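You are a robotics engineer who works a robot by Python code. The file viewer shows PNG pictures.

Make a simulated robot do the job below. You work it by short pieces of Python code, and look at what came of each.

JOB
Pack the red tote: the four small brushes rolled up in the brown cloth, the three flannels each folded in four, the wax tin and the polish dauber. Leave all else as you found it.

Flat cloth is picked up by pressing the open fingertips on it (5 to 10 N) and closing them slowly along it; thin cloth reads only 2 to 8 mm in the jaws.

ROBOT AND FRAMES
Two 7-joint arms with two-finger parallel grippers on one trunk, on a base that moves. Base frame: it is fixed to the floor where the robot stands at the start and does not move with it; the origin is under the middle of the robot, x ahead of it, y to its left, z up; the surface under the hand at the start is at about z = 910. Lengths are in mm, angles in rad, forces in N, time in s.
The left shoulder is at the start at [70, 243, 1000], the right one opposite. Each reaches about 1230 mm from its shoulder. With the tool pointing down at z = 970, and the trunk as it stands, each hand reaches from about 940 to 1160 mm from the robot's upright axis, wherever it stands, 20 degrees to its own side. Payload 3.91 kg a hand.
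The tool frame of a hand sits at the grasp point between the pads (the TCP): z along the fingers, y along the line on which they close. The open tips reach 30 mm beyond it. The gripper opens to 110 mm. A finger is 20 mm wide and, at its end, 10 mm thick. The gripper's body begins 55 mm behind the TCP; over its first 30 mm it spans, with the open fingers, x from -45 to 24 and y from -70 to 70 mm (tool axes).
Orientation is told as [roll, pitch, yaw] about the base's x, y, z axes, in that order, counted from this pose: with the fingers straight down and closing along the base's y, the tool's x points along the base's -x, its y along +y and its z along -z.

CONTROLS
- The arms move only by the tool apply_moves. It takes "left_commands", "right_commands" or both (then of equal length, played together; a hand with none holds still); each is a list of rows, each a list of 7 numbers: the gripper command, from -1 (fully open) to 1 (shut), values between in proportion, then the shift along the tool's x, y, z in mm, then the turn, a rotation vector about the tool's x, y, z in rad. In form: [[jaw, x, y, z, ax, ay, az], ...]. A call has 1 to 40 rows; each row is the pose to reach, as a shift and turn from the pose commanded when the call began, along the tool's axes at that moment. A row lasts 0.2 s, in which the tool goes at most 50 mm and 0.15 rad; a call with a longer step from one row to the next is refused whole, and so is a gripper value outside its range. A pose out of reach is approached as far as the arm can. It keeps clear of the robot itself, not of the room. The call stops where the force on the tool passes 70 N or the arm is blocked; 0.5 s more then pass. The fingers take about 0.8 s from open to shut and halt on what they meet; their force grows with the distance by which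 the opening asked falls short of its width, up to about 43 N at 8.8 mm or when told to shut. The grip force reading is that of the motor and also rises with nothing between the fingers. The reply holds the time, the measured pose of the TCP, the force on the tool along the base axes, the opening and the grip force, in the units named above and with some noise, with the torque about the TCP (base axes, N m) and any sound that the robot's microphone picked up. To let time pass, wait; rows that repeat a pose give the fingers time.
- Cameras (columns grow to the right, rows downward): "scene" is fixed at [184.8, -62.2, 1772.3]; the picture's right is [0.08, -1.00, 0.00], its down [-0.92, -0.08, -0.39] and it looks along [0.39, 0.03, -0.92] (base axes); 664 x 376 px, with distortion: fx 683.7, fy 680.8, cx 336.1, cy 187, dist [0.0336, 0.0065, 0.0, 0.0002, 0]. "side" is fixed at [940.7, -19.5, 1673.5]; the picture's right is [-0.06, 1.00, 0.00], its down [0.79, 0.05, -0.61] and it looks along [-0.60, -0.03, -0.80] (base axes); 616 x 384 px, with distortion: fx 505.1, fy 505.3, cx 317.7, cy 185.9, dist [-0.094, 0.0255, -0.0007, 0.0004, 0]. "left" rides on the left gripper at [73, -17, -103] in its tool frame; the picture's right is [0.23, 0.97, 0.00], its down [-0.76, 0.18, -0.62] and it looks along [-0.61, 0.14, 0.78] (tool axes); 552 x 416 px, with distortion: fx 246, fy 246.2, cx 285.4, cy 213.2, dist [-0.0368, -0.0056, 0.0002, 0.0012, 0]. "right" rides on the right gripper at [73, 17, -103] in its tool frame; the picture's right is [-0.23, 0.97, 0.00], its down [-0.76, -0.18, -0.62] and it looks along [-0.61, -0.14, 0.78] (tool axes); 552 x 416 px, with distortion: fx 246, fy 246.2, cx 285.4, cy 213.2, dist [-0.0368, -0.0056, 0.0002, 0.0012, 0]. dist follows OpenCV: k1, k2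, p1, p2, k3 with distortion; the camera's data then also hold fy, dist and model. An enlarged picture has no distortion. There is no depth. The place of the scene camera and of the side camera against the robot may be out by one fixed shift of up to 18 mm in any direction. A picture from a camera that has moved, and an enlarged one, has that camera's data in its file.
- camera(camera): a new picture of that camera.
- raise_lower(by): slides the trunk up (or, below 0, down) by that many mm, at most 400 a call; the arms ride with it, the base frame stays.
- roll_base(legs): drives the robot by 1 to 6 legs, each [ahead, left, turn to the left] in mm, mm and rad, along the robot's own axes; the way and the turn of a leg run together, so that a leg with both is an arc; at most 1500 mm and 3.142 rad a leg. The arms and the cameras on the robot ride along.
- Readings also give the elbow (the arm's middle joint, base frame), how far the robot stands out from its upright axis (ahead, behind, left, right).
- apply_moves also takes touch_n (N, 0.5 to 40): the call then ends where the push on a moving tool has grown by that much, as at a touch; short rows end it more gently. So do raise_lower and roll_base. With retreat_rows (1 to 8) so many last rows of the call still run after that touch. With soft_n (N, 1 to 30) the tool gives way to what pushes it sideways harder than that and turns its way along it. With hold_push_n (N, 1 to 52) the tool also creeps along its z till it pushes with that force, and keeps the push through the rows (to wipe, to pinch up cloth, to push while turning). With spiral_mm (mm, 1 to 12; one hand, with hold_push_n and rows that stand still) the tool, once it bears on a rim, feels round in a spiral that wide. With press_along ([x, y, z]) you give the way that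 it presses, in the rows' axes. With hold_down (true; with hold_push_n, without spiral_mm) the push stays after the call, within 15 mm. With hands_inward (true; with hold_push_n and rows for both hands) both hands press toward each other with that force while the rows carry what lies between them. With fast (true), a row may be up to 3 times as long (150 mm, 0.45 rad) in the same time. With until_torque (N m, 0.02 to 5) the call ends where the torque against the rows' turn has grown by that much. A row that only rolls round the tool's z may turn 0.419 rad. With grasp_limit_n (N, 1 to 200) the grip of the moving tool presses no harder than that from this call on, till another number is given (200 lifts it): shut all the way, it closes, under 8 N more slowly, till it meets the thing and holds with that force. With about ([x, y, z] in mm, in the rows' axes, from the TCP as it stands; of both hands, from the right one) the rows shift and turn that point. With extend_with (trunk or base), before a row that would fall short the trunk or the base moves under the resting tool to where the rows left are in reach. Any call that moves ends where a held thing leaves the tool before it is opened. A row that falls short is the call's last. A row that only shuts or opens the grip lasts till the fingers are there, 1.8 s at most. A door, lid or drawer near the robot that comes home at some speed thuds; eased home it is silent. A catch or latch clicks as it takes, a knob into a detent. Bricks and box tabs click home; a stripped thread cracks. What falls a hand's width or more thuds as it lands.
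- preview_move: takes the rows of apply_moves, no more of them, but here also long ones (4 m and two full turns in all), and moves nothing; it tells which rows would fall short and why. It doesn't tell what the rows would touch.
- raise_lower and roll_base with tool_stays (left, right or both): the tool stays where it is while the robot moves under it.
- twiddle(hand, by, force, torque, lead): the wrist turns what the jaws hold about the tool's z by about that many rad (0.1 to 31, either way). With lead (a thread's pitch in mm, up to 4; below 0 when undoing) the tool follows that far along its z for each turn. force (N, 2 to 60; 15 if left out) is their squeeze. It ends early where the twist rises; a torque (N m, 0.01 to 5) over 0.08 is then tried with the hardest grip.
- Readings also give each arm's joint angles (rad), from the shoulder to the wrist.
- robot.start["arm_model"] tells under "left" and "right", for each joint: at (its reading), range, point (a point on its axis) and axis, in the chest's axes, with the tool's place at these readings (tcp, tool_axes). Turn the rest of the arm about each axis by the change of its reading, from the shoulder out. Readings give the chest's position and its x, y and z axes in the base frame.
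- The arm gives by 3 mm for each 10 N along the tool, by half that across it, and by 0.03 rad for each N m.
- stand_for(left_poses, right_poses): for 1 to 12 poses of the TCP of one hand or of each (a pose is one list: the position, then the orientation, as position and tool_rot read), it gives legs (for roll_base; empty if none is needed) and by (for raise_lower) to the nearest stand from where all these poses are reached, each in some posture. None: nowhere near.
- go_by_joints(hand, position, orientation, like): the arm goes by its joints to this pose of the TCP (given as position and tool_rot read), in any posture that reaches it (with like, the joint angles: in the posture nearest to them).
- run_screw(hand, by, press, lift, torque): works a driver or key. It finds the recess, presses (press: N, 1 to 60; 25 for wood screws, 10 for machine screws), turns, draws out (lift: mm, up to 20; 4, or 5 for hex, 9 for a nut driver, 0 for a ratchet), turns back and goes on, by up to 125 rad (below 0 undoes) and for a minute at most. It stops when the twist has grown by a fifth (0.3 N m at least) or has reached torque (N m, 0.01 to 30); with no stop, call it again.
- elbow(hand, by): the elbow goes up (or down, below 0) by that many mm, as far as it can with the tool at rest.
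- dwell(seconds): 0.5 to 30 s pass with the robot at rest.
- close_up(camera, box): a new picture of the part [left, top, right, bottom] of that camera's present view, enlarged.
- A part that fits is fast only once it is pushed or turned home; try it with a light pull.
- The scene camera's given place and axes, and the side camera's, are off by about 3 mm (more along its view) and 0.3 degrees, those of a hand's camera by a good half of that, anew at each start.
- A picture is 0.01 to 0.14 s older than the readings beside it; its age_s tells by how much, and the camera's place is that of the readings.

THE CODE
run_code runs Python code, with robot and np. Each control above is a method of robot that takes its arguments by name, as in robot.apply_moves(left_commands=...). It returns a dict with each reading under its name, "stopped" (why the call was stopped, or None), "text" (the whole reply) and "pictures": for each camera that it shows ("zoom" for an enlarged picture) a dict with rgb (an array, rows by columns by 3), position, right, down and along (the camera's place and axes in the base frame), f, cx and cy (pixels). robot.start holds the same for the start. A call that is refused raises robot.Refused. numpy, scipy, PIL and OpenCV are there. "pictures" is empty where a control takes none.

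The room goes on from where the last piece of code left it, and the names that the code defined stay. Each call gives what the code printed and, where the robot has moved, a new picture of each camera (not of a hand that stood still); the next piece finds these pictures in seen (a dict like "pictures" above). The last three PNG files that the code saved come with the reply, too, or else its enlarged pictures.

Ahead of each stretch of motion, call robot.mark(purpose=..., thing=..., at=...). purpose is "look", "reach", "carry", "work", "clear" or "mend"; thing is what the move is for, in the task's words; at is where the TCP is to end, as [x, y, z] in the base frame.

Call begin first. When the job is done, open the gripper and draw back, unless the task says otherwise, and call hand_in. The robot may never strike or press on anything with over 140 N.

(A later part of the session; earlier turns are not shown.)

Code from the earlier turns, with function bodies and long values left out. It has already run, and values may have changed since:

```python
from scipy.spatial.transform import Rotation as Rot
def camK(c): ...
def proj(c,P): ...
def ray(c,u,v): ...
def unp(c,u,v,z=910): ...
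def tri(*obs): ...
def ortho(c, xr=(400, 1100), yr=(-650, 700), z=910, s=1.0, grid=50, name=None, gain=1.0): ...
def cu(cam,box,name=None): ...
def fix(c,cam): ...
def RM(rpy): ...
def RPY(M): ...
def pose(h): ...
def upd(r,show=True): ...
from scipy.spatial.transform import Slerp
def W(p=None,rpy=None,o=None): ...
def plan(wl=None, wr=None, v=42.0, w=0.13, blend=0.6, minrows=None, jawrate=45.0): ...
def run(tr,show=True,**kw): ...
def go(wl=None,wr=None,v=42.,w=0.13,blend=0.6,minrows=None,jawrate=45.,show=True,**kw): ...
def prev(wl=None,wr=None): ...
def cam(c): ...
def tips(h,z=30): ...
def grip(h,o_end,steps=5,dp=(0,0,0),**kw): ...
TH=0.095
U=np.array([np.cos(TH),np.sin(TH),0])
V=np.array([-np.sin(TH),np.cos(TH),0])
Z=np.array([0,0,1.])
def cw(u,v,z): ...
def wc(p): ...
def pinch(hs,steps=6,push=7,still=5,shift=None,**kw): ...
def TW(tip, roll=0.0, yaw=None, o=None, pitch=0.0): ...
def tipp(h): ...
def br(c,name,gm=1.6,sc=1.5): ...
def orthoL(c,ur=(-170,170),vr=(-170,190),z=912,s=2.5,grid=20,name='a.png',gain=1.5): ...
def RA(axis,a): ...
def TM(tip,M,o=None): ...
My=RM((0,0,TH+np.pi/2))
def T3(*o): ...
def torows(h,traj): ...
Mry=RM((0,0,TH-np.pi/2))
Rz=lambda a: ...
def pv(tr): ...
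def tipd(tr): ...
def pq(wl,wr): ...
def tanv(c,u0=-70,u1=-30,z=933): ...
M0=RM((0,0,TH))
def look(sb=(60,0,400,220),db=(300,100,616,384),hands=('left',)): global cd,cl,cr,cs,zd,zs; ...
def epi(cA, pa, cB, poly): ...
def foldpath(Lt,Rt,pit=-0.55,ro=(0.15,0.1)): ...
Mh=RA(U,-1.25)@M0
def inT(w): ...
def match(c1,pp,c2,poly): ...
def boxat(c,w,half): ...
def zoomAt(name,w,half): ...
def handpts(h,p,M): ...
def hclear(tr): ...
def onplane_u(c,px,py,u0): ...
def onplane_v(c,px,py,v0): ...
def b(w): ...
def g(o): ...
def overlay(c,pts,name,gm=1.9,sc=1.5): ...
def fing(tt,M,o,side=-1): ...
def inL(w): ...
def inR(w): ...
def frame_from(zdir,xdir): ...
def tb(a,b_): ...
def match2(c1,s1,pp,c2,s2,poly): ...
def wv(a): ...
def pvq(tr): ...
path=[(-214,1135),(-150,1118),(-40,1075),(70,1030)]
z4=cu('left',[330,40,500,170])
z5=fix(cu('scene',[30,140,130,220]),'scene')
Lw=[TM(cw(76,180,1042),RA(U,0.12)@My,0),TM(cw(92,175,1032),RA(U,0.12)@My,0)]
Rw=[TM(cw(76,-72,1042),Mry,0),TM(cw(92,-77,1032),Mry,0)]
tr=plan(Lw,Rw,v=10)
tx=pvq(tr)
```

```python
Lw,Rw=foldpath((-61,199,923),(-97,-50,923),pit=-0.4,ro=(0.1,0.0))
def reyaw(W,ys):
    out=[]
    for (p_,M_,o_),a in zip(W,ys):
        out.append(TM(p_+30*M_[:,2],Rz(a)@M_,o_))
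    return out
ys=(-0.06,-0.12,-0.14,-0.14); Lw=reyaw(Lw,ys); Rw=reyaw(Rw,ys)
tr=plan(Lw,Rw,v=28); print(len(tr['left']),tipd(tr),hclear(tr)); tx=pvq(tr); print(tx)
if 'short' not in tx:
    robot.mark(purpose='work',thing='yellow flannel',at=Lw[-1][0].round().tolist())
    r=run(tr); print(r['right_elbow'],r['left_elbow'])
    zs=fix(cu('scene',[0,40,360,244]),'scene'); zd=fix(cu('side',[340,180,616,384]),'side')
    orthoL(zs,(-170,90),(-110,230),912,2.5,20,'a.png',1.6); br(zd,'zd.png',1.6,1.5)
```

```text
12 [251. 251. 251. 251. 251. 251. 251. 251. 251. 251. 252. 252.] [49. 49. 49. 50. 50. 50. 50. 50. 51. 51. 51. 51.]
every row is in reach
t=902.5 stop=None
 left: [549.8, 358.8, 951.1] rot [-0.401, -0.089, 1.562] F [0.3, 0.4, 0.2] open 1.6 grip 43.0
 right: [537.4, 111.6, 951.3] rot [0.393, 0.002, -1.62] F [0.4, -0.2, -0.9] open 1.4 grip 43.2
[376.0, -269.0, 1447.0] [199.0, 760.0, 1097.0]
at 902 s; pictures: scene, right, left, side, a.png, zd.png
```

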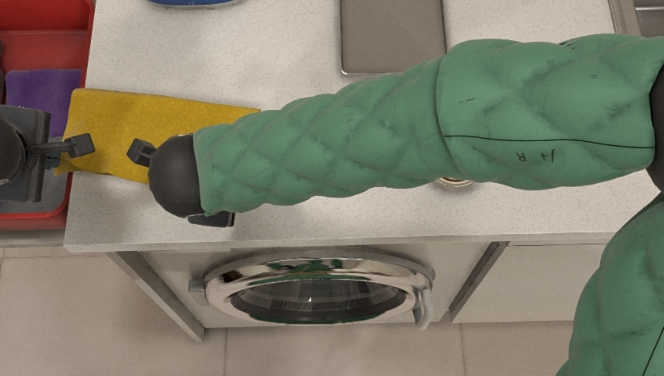

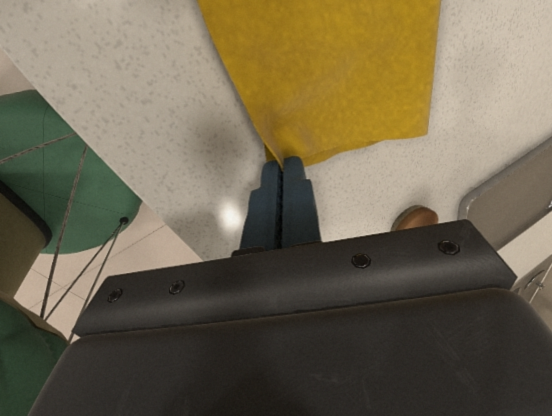

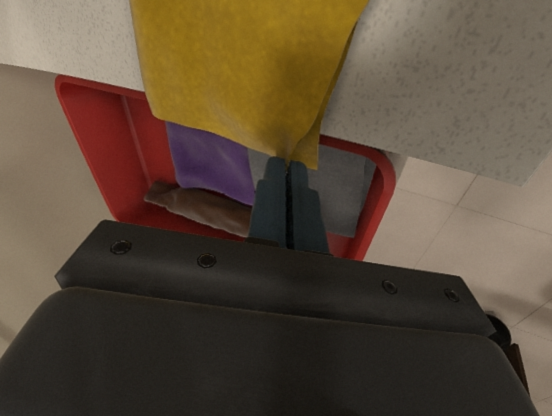

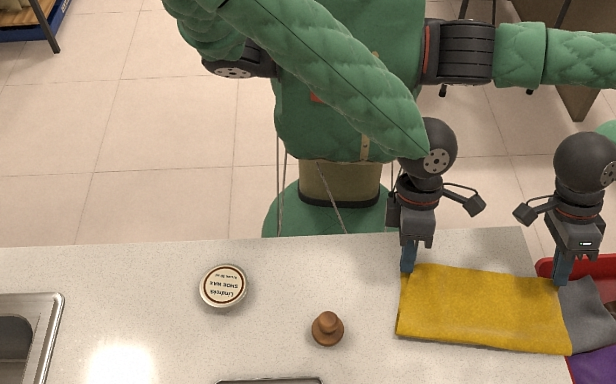

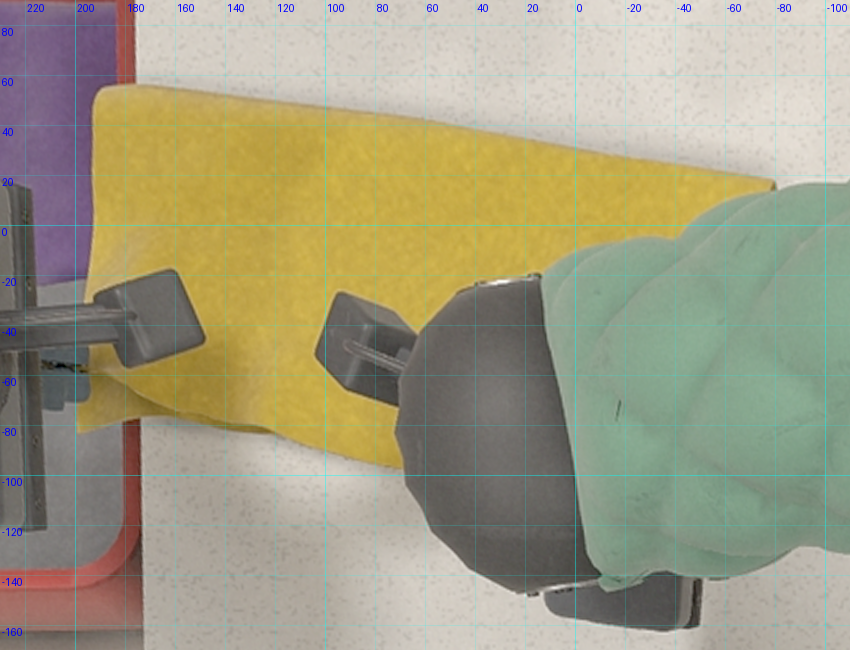

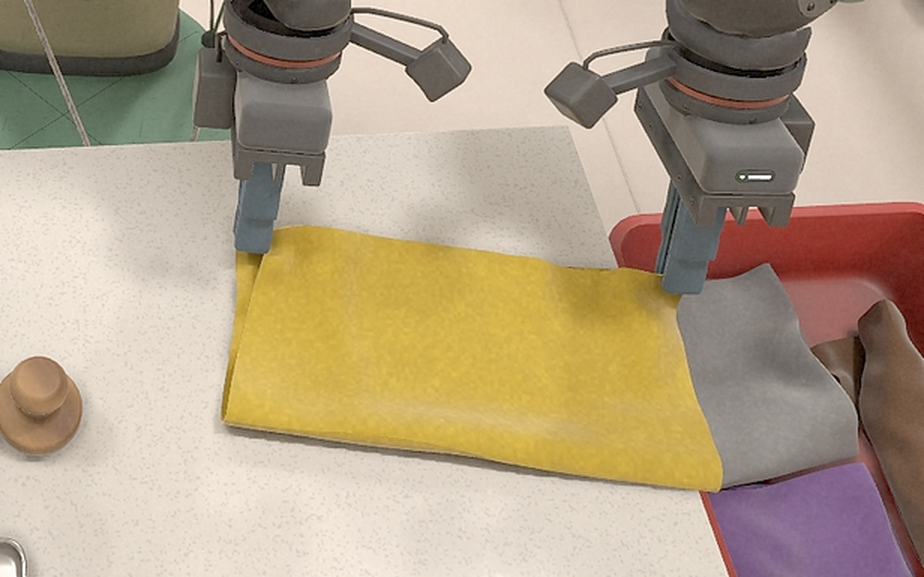

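```python
pl,Ml=pose('left'); pr,Mr=pose('right'); tl=tipp('left'); trr=tipp('right')
back=-22*U+22*Z; Mh2=Rz(-0.1)@Mh
Mmid=Slerp([0,1],Rot.from_matrix([Ml,Mh2]))([0.45]).as_matrix()[0]
Lw=[TM(tl,Ml,18),TM(tl+back,Ml,18),TM(cw(-62,240,985),Mmid,24),TM(cw(-6,245,938),Mh2,33),TM(cw(-8,225,909),Mh2,35)]
Mrest=RM([0,0,-0.6]); Mm1=Slerp([0,1],Rot.from_matrix([Mr,Mrest]))([0.4,0.85]).as_matrix()
Rw=[TM(trr,Mr,18),TM(trr+back,Mr,18),TM(cw(-110,-220,1070),Mm1[0],40),TM([600,-380,1130],Mm1[1],70),TM([610,-450,1140],Mrest,80)]
tr=plan(Lw,Rw,v=[30,20,35,38,25],w=0.13,minrows=[2,1.5,1,1,1],blend=0.45); print(len(tr['left'])); tx=pvq(tr); print(tx)
if 'short' not in tx:
    robot.mark(purpose='reach',thing='yellow flannel',at=Lw[-1][0].round().tolist())
    r=run(tr); print(r['right_elbow'],r['left_elbow'])
    zs=fix(cu('scene',[0,40,360,244]),'scene'); z4=cu('left',[200,20,400,240])
    orthoL(zs,(-170,90),(-110,230),912,2.5,20,'a.png',1.6); br(z4,'z4.png',1.8,1.5)
```

```text
23
every row is in reach
t=908.6 stop=None
 left: [612.2, 421.0, 918.5] rot [-1.246, -0.002, -0.002] F [0.2, 0.2, 0.5] open 34.1 grip 0.2
 right: [609.1, -451.1, 1169.5] rot [0.003, 0.002, -0.604] F [-0.3, -0.2, -0.3] open 79.4 grip 0.0
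[216.0, -726.1, 1197.0] [139.0, 780.0, 990.0]
at 909 s; pictures: scene, right, left, side, a.png, z4.png
```

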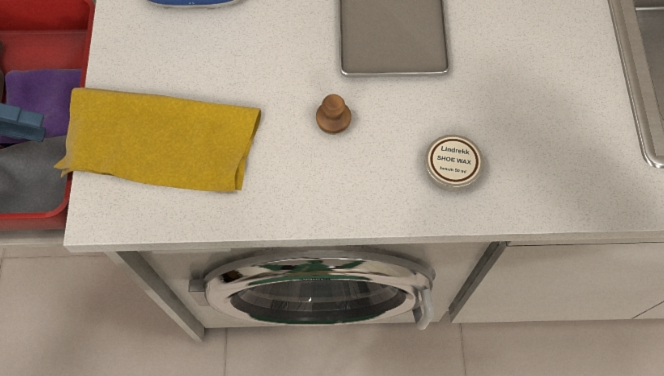

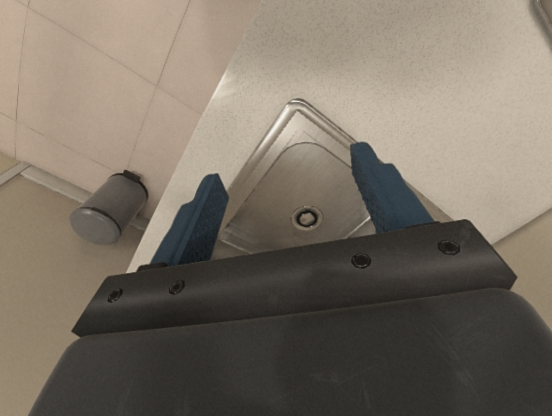

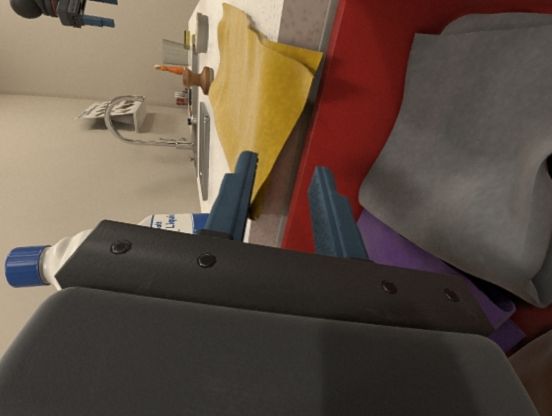

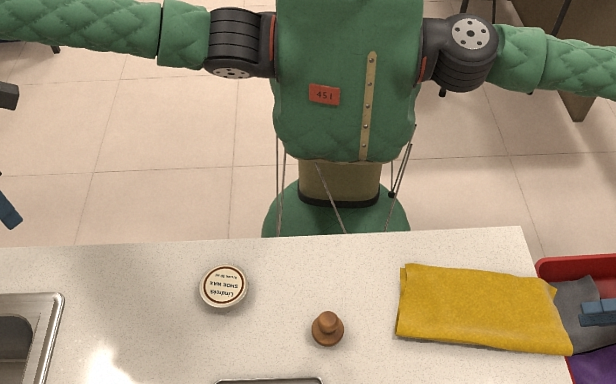

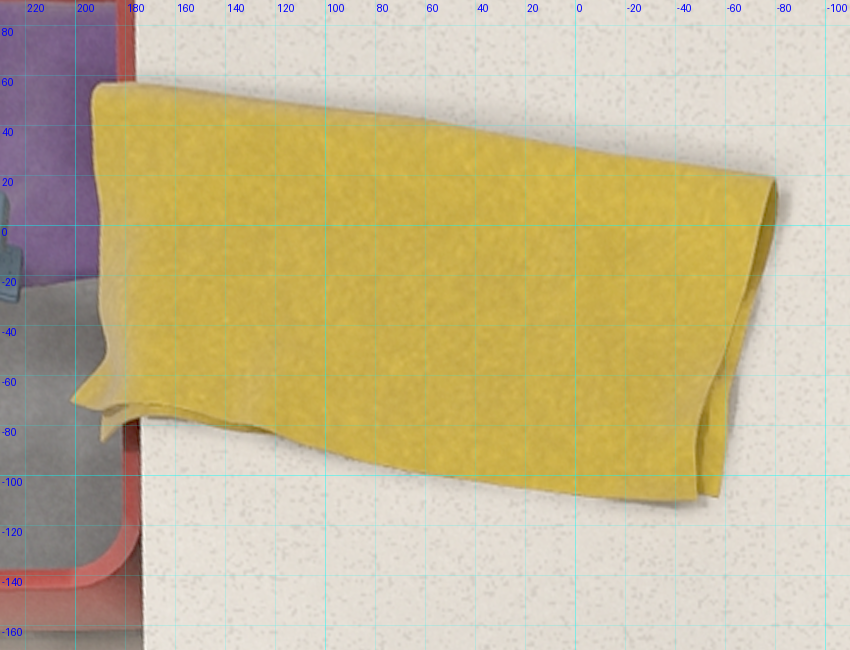

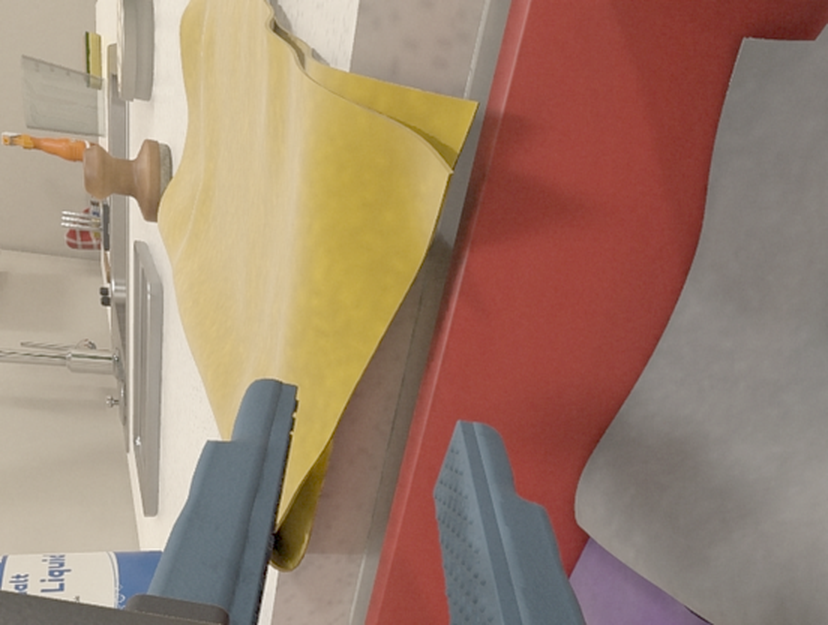

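```python
for v0 in (188,192,196):
    print(v0,[tuple(onplane_v(z4,x/1.5,y/1.5,v0)[[0,2]].tolist()) for x,y in((430,250),(390,320),(350,400),(332,440),(300,495))],'| lower',[tuple(onplane_v(z4,x/1.5,y/1.5,v0)[[0,2]].tolist()) for x,y in((477,102),(328,470),(312,540))])
z5=fix(cu('side',[520,270,600,370]),'side'); br(z5,'z5.png',1.6,1.3)
```

```text
188 [(-41.3, 887.3), (-23.2, 894.1), (-0.6, 901.0), (11.6, 904.1), (29.6, 910.9)] | lower [(-73.4, 884.0), (21.2, 903.7), (45.7, 904.8)]
192 [(-42.0, 889.2), (-24.3, 895.9), (-2.2, 902.6), (9.7, 905.6), (27.2, 912.3)] | lower [(-73.3, 886.0), (19.0, 905.2), (42.9, 906.3)]
196 [(-42.6, 891.1), (-25.3, 897.6), (-3.8, 904.2), (7.8, 907.2), (24.9, 913.7)] | lower [(-73.2, 888.0), (16.9, 906.8), (40.2, 907.8)]
at 909 s; pictures: z5.png
```

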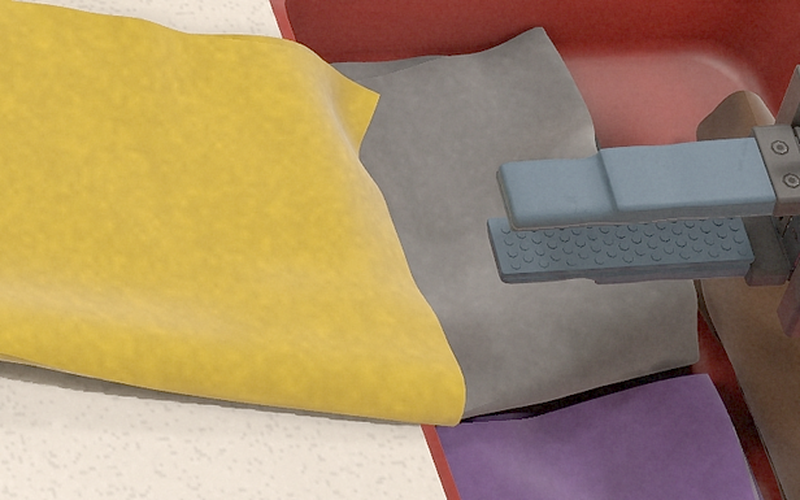

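```python
Lw=[TM(cw(-6,200,906.5),Mh2,35),TM(cw(-8,177,906.5),Mh2,35),TM(cw(-8,180.5,917),Mh2,0)]
tr=plan(Lw,None,v=[18,12,8],minrows=[1,2,4],blend=0.3)
robot.mark(purpose='reach',thing='yellow flannel',at=Lw[-1][0].round().tolist())
r=run(tr)
z4=cu('left',[200,20,400,220]); br(z4,'z4.png',1.8,1.5)
```

```text
t=910.7 stop=None
 left: [616.4, 376.9, 926.3] rot [-1.244, 0.004, -0.003] F [0.2, -0.1, 0.2] open 2.5 grip 42.9
 right: [609.1, -451.2, 1169.5] rot [0.003, 0.002, -0.604] F [-0.5, -0.2, -0.1] open 79.4 grip 0.0
at 911 s; pictures: scene, left, side, z4.png
```

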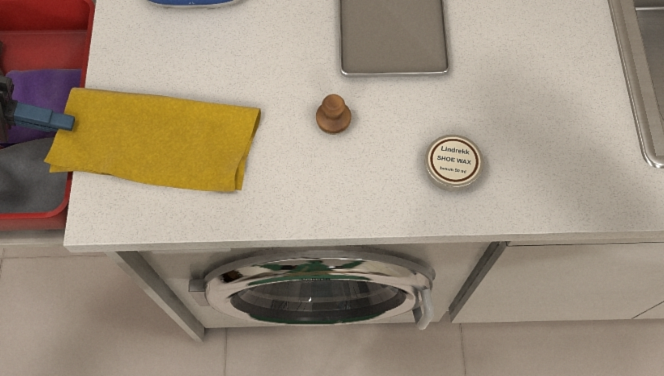

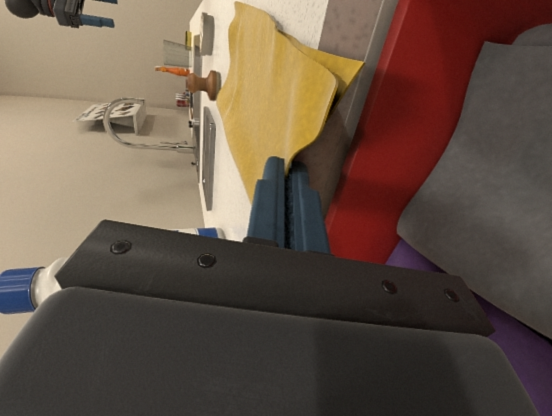

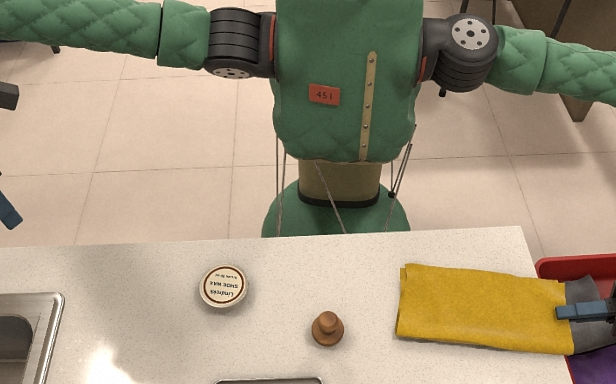

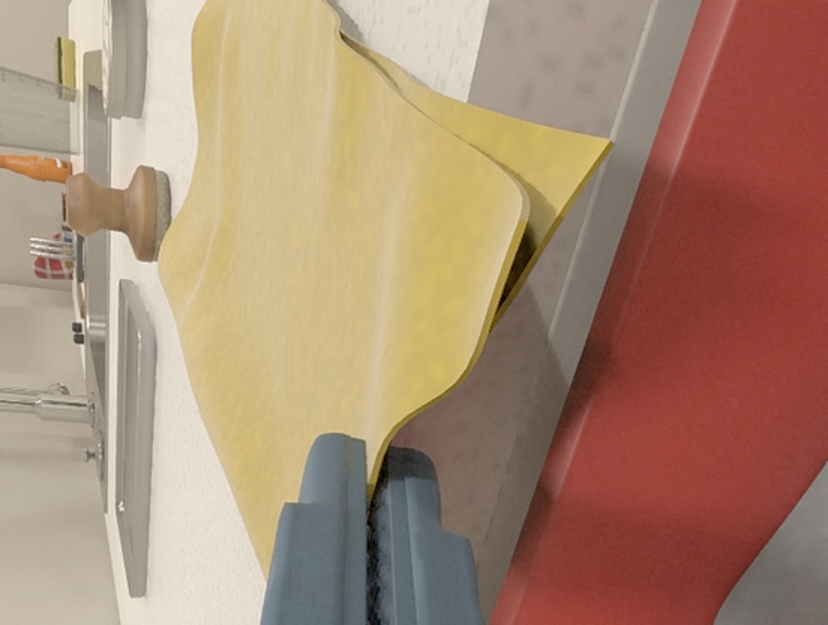

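```python
Lw=[TM(cw(-10,170,985),Rz(-0.1)@RA(U,-1.0)@M0,0),TM(cw(-20,140,1090),Rz(-0.1)@RA(U,-0.55)@M0,0),TM(cw(-40,135,1170),RA(U,-0.25)@M0,0),
    TM(cw(-95,185,1188),RM([0,0,TH+0.6]),0),TM(cw(-180,262,1170),My,0),TM(cw(-192,277,1095),My,0)]
tr=plan(Lw,None,v=28,w=0.12); print(len(tr['left'])); tx=pvq(tr); print(tx)
if 'short' not in tx:
    robot.mark(purpose='carry',thing='yellow flannel',at=Lw[-1][0].round().tolist())
    r=run(tr); print(r['left_elbow'])
    zd=fix(cu('side',[460,120,616,300]),'side'); cl=cam('left'); cs=cam('scene')
    br(zd,'zd.png',1.6,1.2); br(cl,'zl.png',1.6,1.3)
```

```text
29
every row is in reach
t=917.1 stop=None
 left: [422.7, 427.5, 1123.9] rot [-0.003, 0.002, 1.667] F [-0.2, 0.4, 0.1] open 2.6 grip 43.0
 right: [609.2, -451.6, 1169.3] rot [0.005, 0.002, -0.604] F [-0.3, -0.4, -0.3] open 79.4 grip 0.0
[133.0, 773.0, 1089.0]
at 917 s; pictures: scene, left, side, zd.png, zl.png
```

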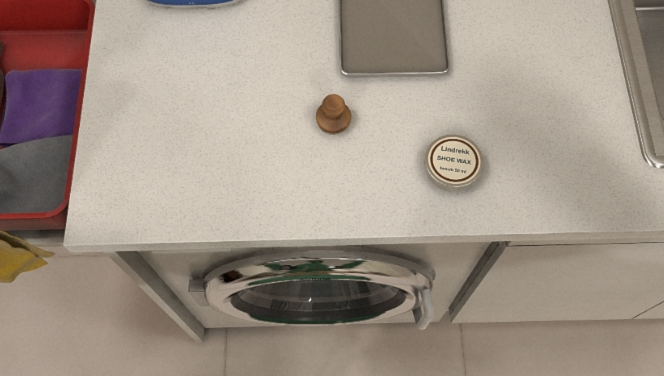

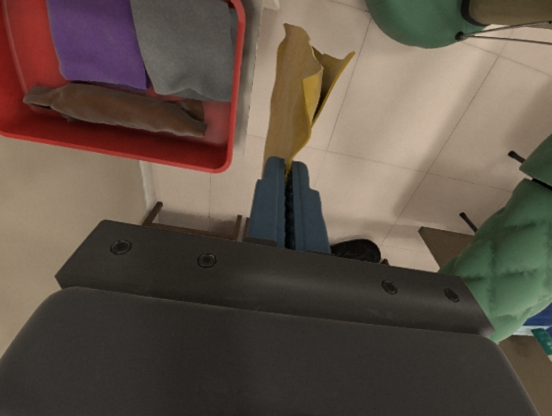

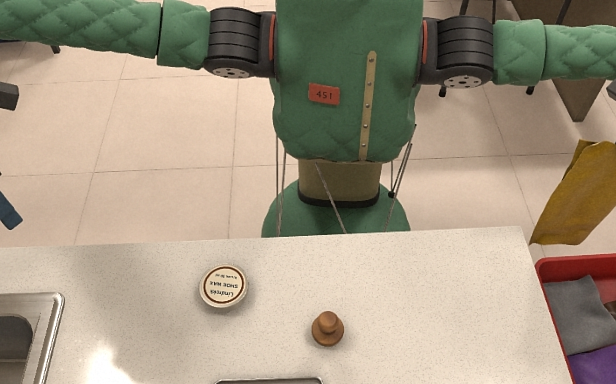

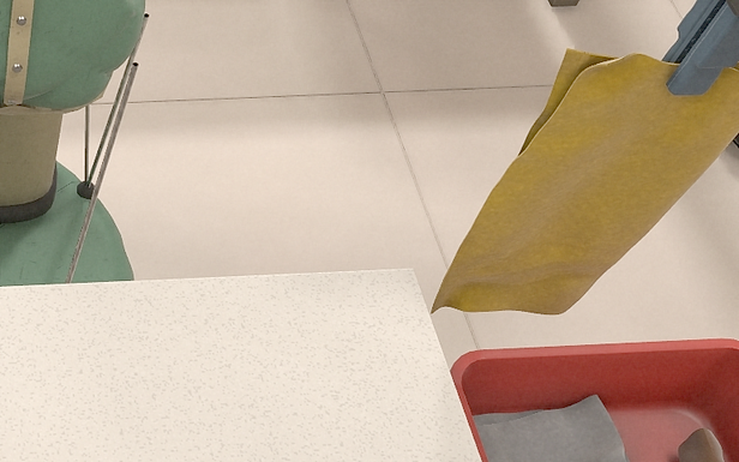

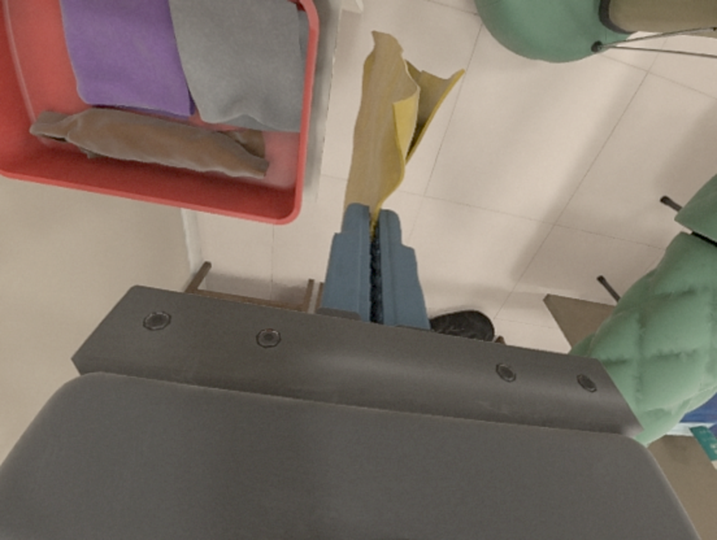

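```python
path=[(-120,1045,0.15),(-50,985,0.3),(20,945,0.4),(70,925,0.45),(104,922,0.4)]
Lw=[TM(cw(u,281,z),RA(V,p)@My,0) for u,z,p in path]
tr=plan(Lw,None,v=[26,26,26,20,12],w=0.12); tx=pvq(tr); print(tx)
if 'short' not in tx:
    robot.mark(purpose='carry',thing='yellow flannel',at=Lw[-1][0].round().tolist())
    r=run(tr); print(r['left_elbow'])
    zd=fix(cu('side',[500,240,616,384]),'side'); cl=cam('left')
    br(zd,'zd.png',1.6,1.2); br(cl,'zl.png',1.7,1.5); orthoL(cl,(-140,200),(170,430),822,2,20,'a.png',1.7)
```

```text
every row is in reach
t=923.2 stop=None
 left: [730.1, 458.5, 950.6] rot [0.398, 0.007, 1.663] F [0.2, 0.4, 0.4] open 2.6 grip 42.6
 right: [609.1, -451.9, 1169.2] rot [0.005, 0.002, -0.604] F [-0.5, -0.3, -0.4] open 79.4 grip 0.1
[344.0, 682.0, 1160.0]
at 923 s; pictures: scene, left, side, zd.png, zl.png, a.png
```

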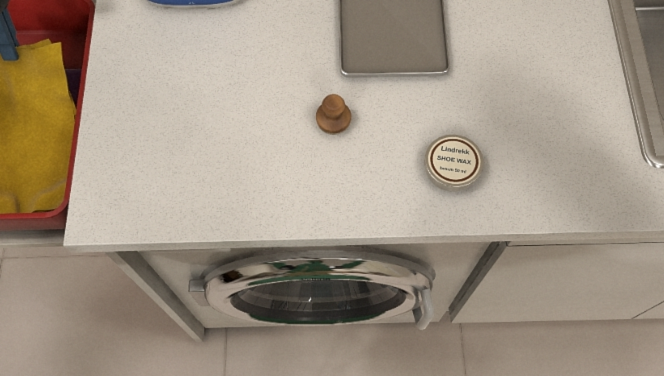

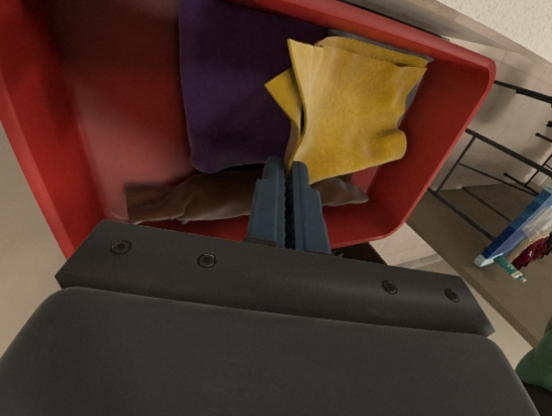

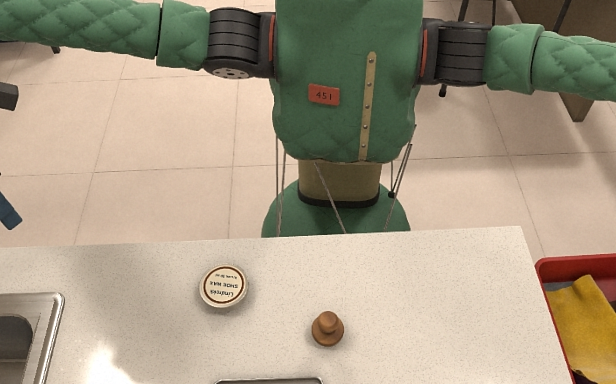

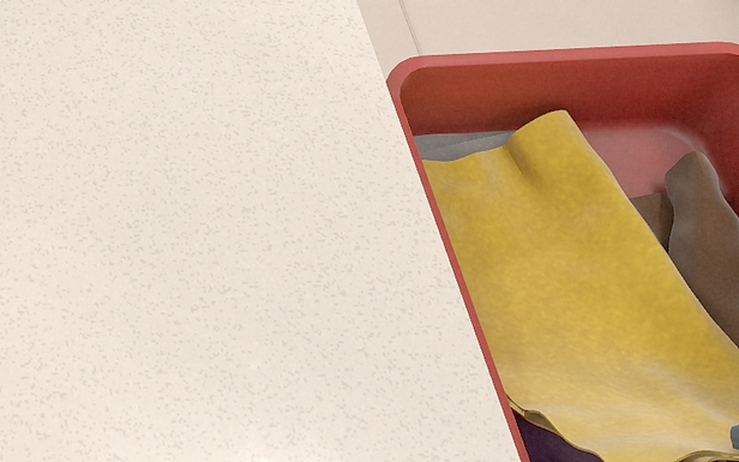

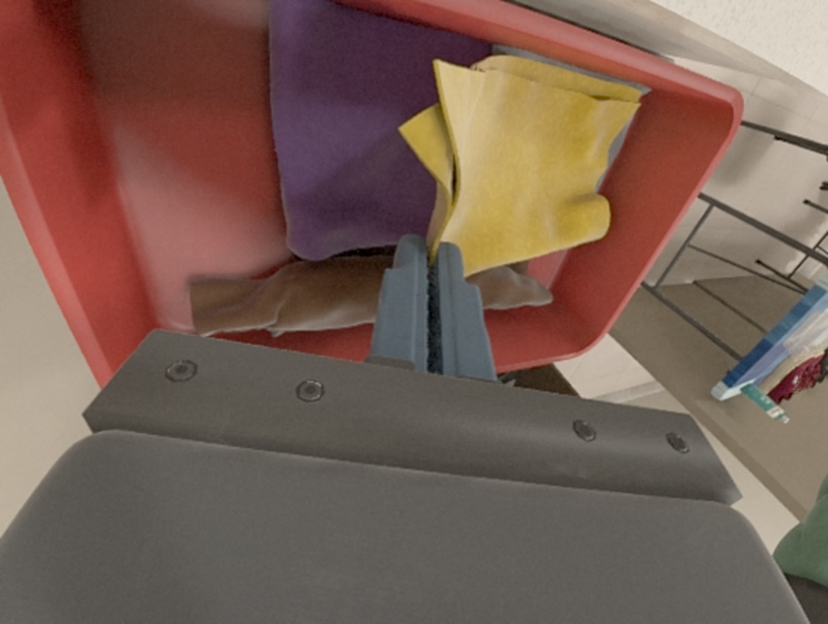

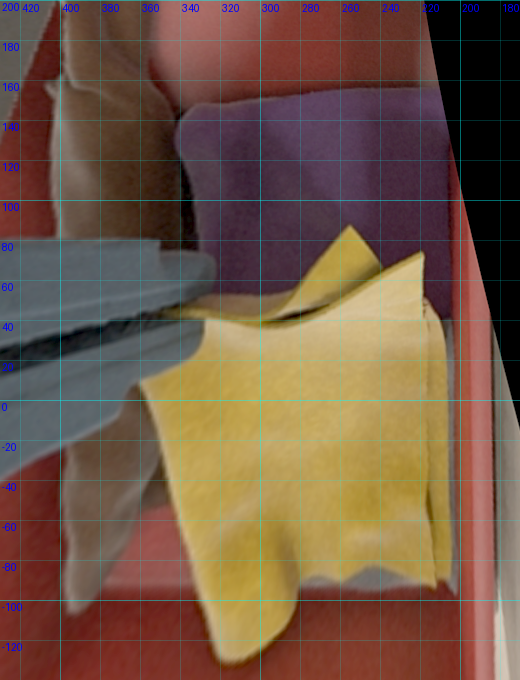

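```python
z5=fix(cu('side',[545,260,616,320]),'side'); br(z5,'z5.png',1.5,1.3)
z4=cu('left',[340,40,460,190]); br(z4,'z4.png',1.7,1.5)
z6=fix(cu('scene',[0,160,90,230]),'scene'); br(z6,'z6.png',1.7,1.3)
```

```text
at 923 s; pictures: z5.png, z4.png, z6.png
```

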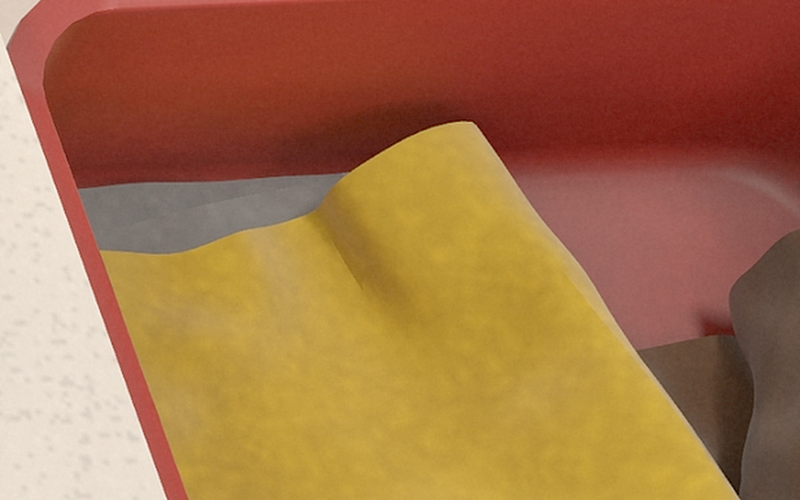

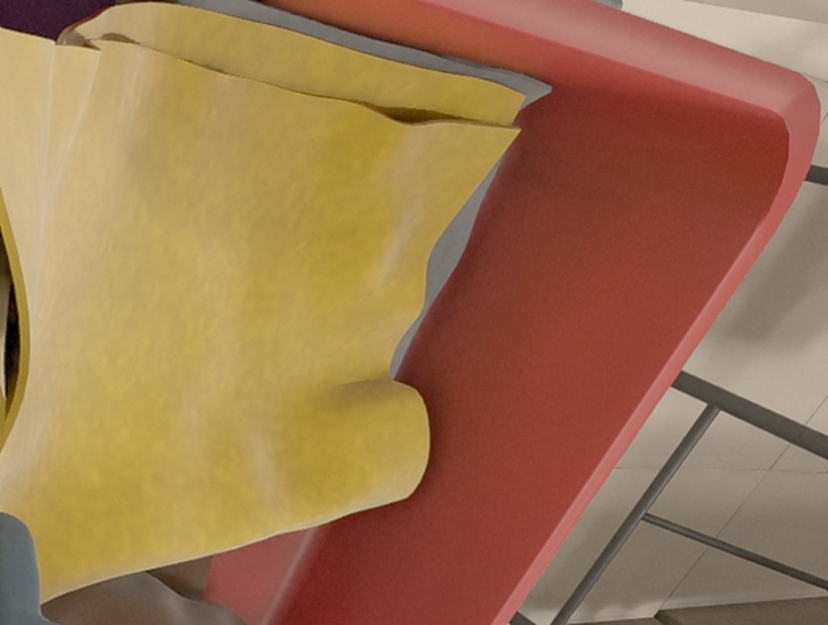

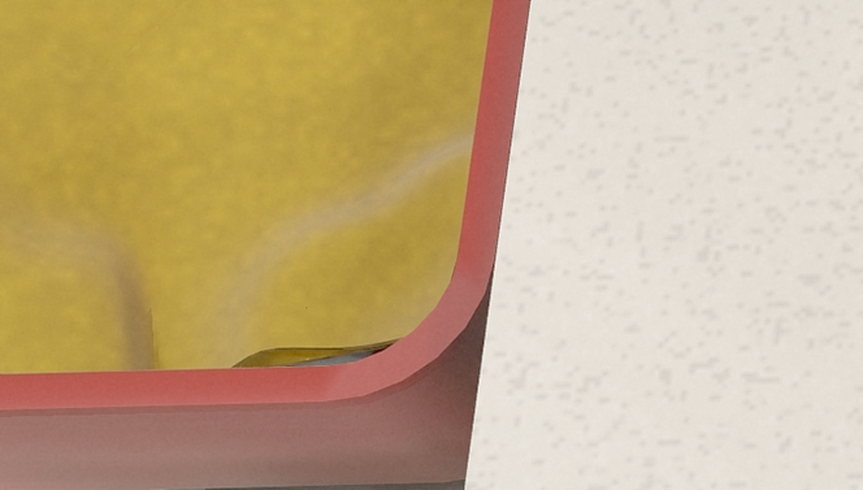

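```python
print(T3((z5,472/1.3,122/1.3),(z4,412/1.5,495/1.5)), T3((z5,320/1.3,207/1.3),(z4,392/1.5,378/1.5)))
HZ=[(518,128),(470,190),(432,255),(420,320),(392,378),(425,410),(428,460),(412,495)]
for q in ((110,250),(180,253),(260,228),(350,170),(420,133)): print(q,match2(z5,1.3,q,z4,1.5,HZ))
print([wc(unp(z4,x/1.5,y/1.5,818)) for x,y in((518,128),(524,96),(551,88))])
```

```text
(array([-113.9,  314.4,  835.3]), array([1., 1.])) (array([-103.6,  283.9,  814.1]), array([0.8, 0.8]))
(110, 250) (array([-94.9, 231.4, 814.8]), array([0., 0.]), array([464., 201.]))
(180, 253) (array([-93.6, 247.7, 814.7]), array([0.1, 0.1]), array([431., 260.]))
(260, 228) (array([-97.5, 266.7, 818. ]), array([0., 0.]), array([415., 330.]))
(350, 170) (array([-106.8,  287.2,  827.6]), array([0., 0.]), array([424., 409.]))
(420, 133) (array([-112.2,  302.6,  834.8]), array([0., 0.]), array([426., 464.]))
[array([-97.7, 211.9, 818. ]), array([-93.9, 204.9, 818. ]), array([-102.3,  201.6,  818. ])]
at 923 s; pictures: none, as the robot has not moved
```

```python
path=[(128,280,895,0.5,0),(141,280,865,0.55,0),(124,279,883,0.1,-0.06),(100,278,890,-0.35,-0.06),(55,275,889,-0.7,-0.06),(-15,268,884,-0.75,-0.06)]
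Lw=[TM(cw(u,v,z),RA(V,p)@RA(U,ro)@My,0) for u,v,z,p,ro in path]
tr=plan(Lw,None,v=18,w=0.13,blend=0.3); tx=pvq(tr); print(len(tr['left']),tx)
if 'short' not in tx:
    robot.mark(purpose='work',thing='yellow flannel',at=Lw[-1][0].round().tolist())
    r=run(tr); print(r['left_elbow'])
    zd=fix(cu('side',[510,250,616,384]),'side'); cl=cam('left'); zs=fix(cu('scene',[0,50,150,230]),'scene')
    br(zd,'zd.png',1.6,1.2); br(cl,'zl.png',1.7,1.5); br(zs,'zs.png',1.7,1.2)
```

```text
20 every row is in reach
t=927.7 stop=None
 left: [579.5, 435.1, 905.6] rot [-0.75, 0.042, 1.623] F [0.2, 0.4, 0.1] open 2.6 grip 42.8
 right: [609.1, -451.5, 1169.3] rot [0.003, 0.002, -0.604] F [-0.4, -0.1, 0.1] open 79.4 grip 0.1
[91.0, 784.0, 994.0]
at 928 s; pictures: scene, left, side, zd.png, zl.png, zs.png
```

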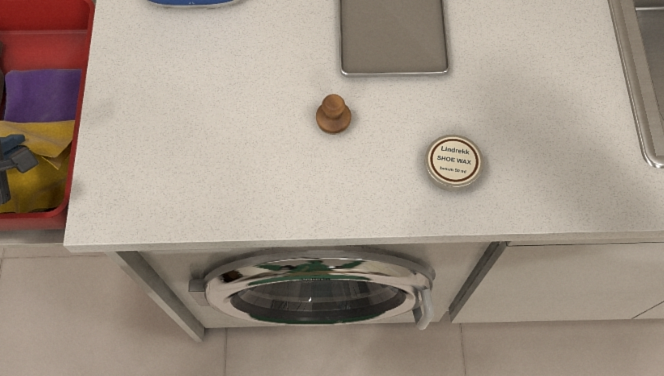

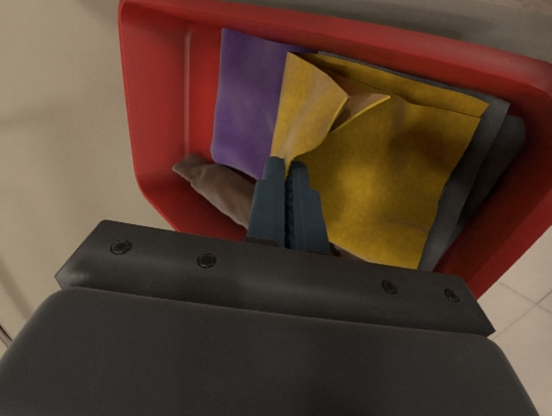

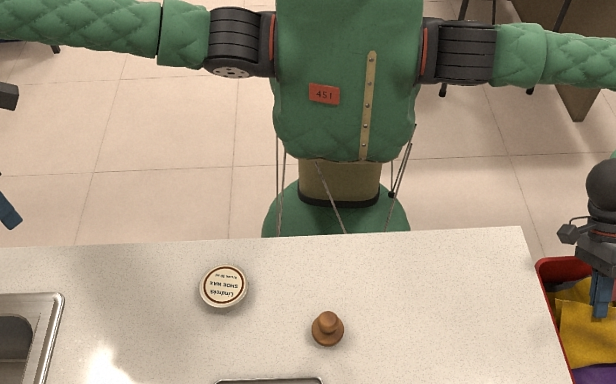

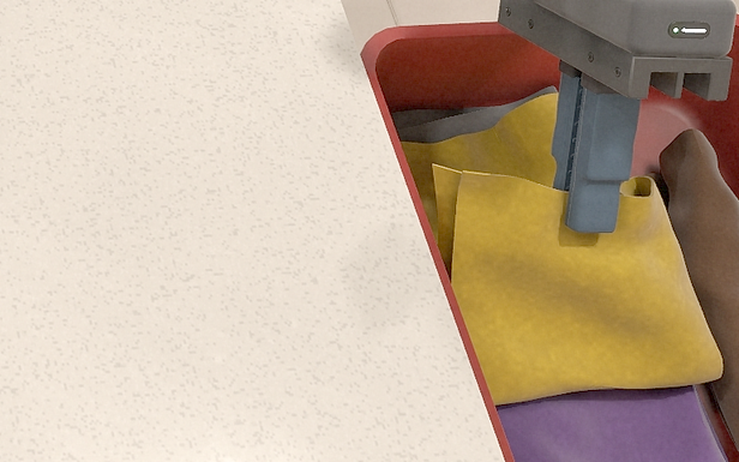

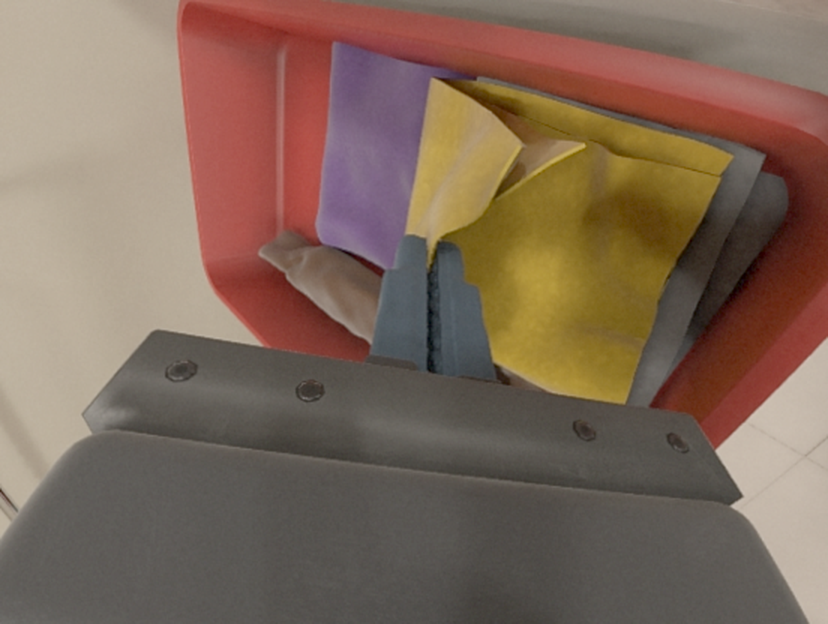

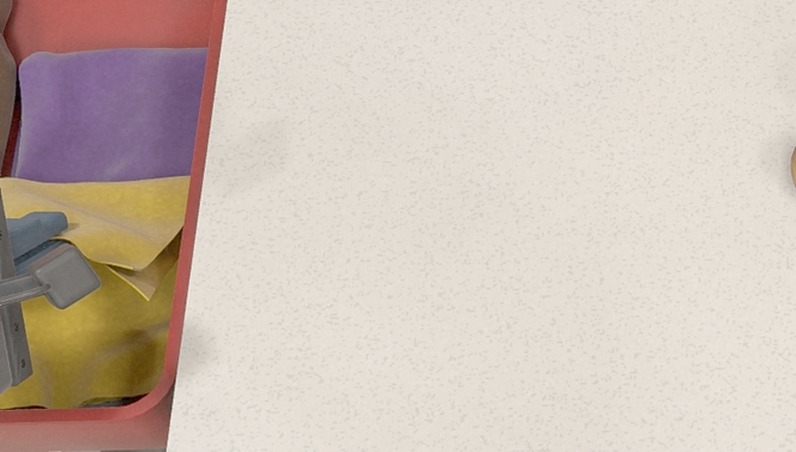

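```python
print('hem',[wc(unp(cl,x/1.5,y/1.5,818)) for x,y in((733,157),(720,177),(670,280),(628,400))])
print('outer',T3((cl,521/1.5,146/1.5),(zd,461/1.2,171/1.2)),'inner',T3((cl,584/1.5,146/1.5),(zd,432/1.2,164/1.2)), wc(tipp('left')))
z5=fix(cu('side',[560,280,616,340]),'side'); br(z5,'z5.png',1.6,1.4)
```

```text
hem [array([-87. , 205.5, 818. ]), array([-86.8, 212.9, 818. ]), array([-91.8, 254.7, 818. ]), array([-106.6,  315.8,  818. ])]
outer (array([-41.6, 217.6, 889.2]), array([1., 1.])) inner (array([-53.3, 213.4, 871.9]), array([1.2, 1.2])) [-15.6 268.9 883.7]
at 928 s; pictures: z5.png
```

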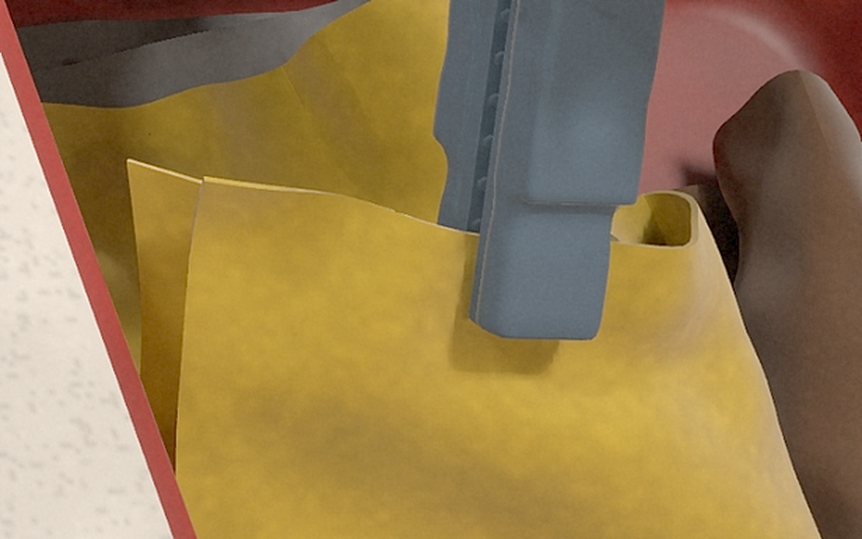

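```python
path=[(-50,276,877,-0.62,-0.06),(-71,283,861,-0.52,-0.04),(-75,279,848,-0.5,-0.03),(-75,271,835,-0.45,-0.02)]
Lw=[TM(cw(u,v,z),RA(V,p)@RA(U,ro)@My,0) for u,v,z,p,ro in path]
tr=plan(Lw,None,v=[16,14,10,10],w=0.1,blend=0.35); tx=pvq(tr); print(tx)
if 'short' not in tx:
    robot.mark(purpose='work',thing='yellow flannel',at=Lw[-1][0].round().tolist())
    r=run(tr,touch_n=8); print(r['left_elbow'])
    zd=fix(cu('side',[520,250,616,360]),'side'); cl=cam('left'); zs=fix(cu('scene',[0,100,130,230]),'scene')
    br(zd,'zd.png',1.6,1.2); br(cl,'zl.png',1.7,1.5); br(zs,'zs.png',1.7,1.2)
```

```text
every row is in reach
t=931.8 stop=None
 left: [527.5, 430.5, 862.3] rot [-0.447, 0.017, 1.66] F [0.0, 0.4, 0.4] open 2.6 grip 42.7
 right: [608.9, -451.4, 1169.5] rot [0.005, 0.002, -0.604] F [-0.3, 0.0, -0.2] open 79.4 grip 0.0
[93.0, 784.0, 994.0]
at 932 s; pictures: scene, left, side, zd.png, zl.png, zs.png
```

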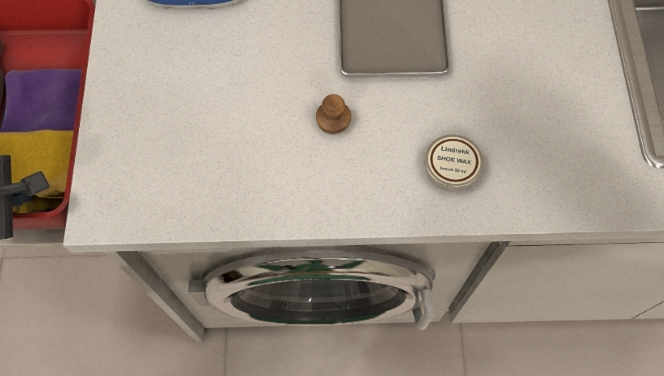

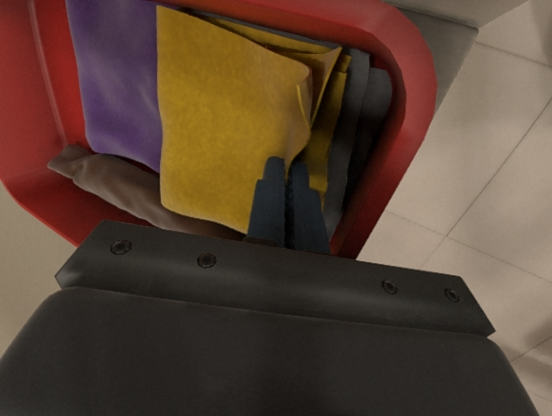

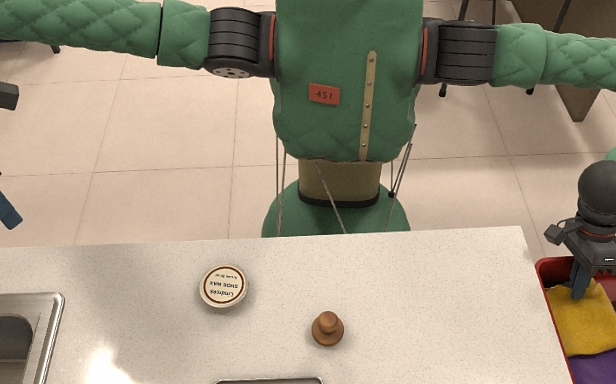

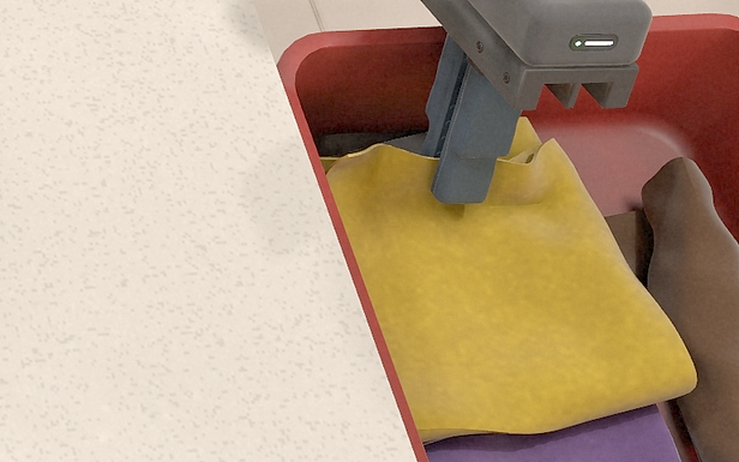

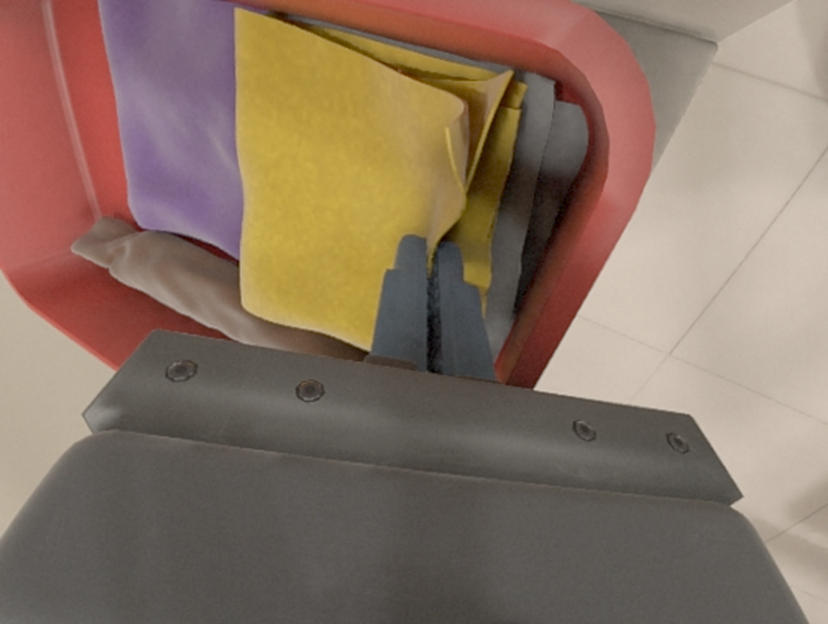

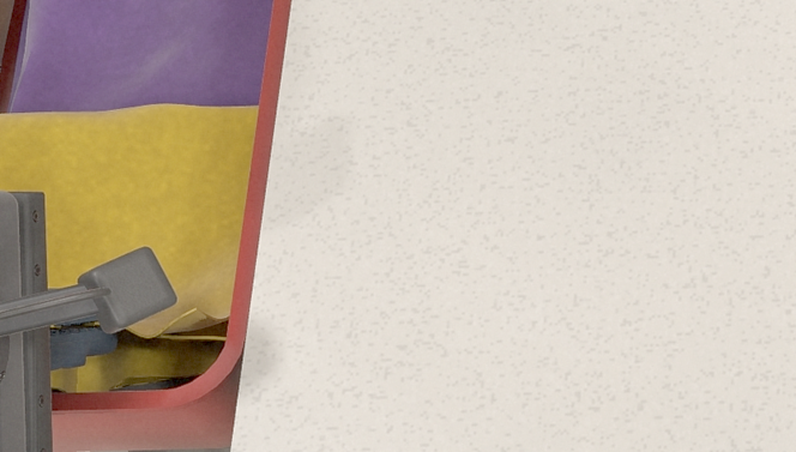

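```python
tl=tipp('left'); pl,Ml=pose('left')
Lw=[TM(tl+2*U+1*Z,Ml,13),TM(tl-9*U+26*Z,Ml,13),TM(cw(-78,272,925),RA(V,-0.2)@My,24),TM(cw(-60,262,1010),My,40)]
robot.mark(purpose='clear',thing='yellow flannel',at=Lw[-1][0].round().tolist())
r=go(Lw,None,v=[20,14,35,40],minrows=[2,1.5,1,1],blend=0.35)
z5=fix(cu('side',[525,255,616,360]),'side'); br(z5,'z5.png',1.6,1.5)
z4=cu('left',[170,20,400,230]); orthoL(z4,(-140,80),(180,380),824,3,20,'a.png',1.7)
z6=fix(cu('scene',[0,110,110,225]),'scene'); br(z6,'z6.png',1.7,1.3)
```

```text
t=935.1 stop=None
 left: [556.2, 424.5, 1039.7] rot [-0.004, 0.002, 1.665] F [-0.2, 0.5, 0.2] open 41.0 grip 0.0
 right: [609.0, -451.6, 1169.3] rot [0.005, 0.002, -0.604] F [-0.4, -0.4, -0.3] open 79.4 grip 0.0
at 935 s; pictures: scene, left, side, z5.png, a.png, z6.png
```

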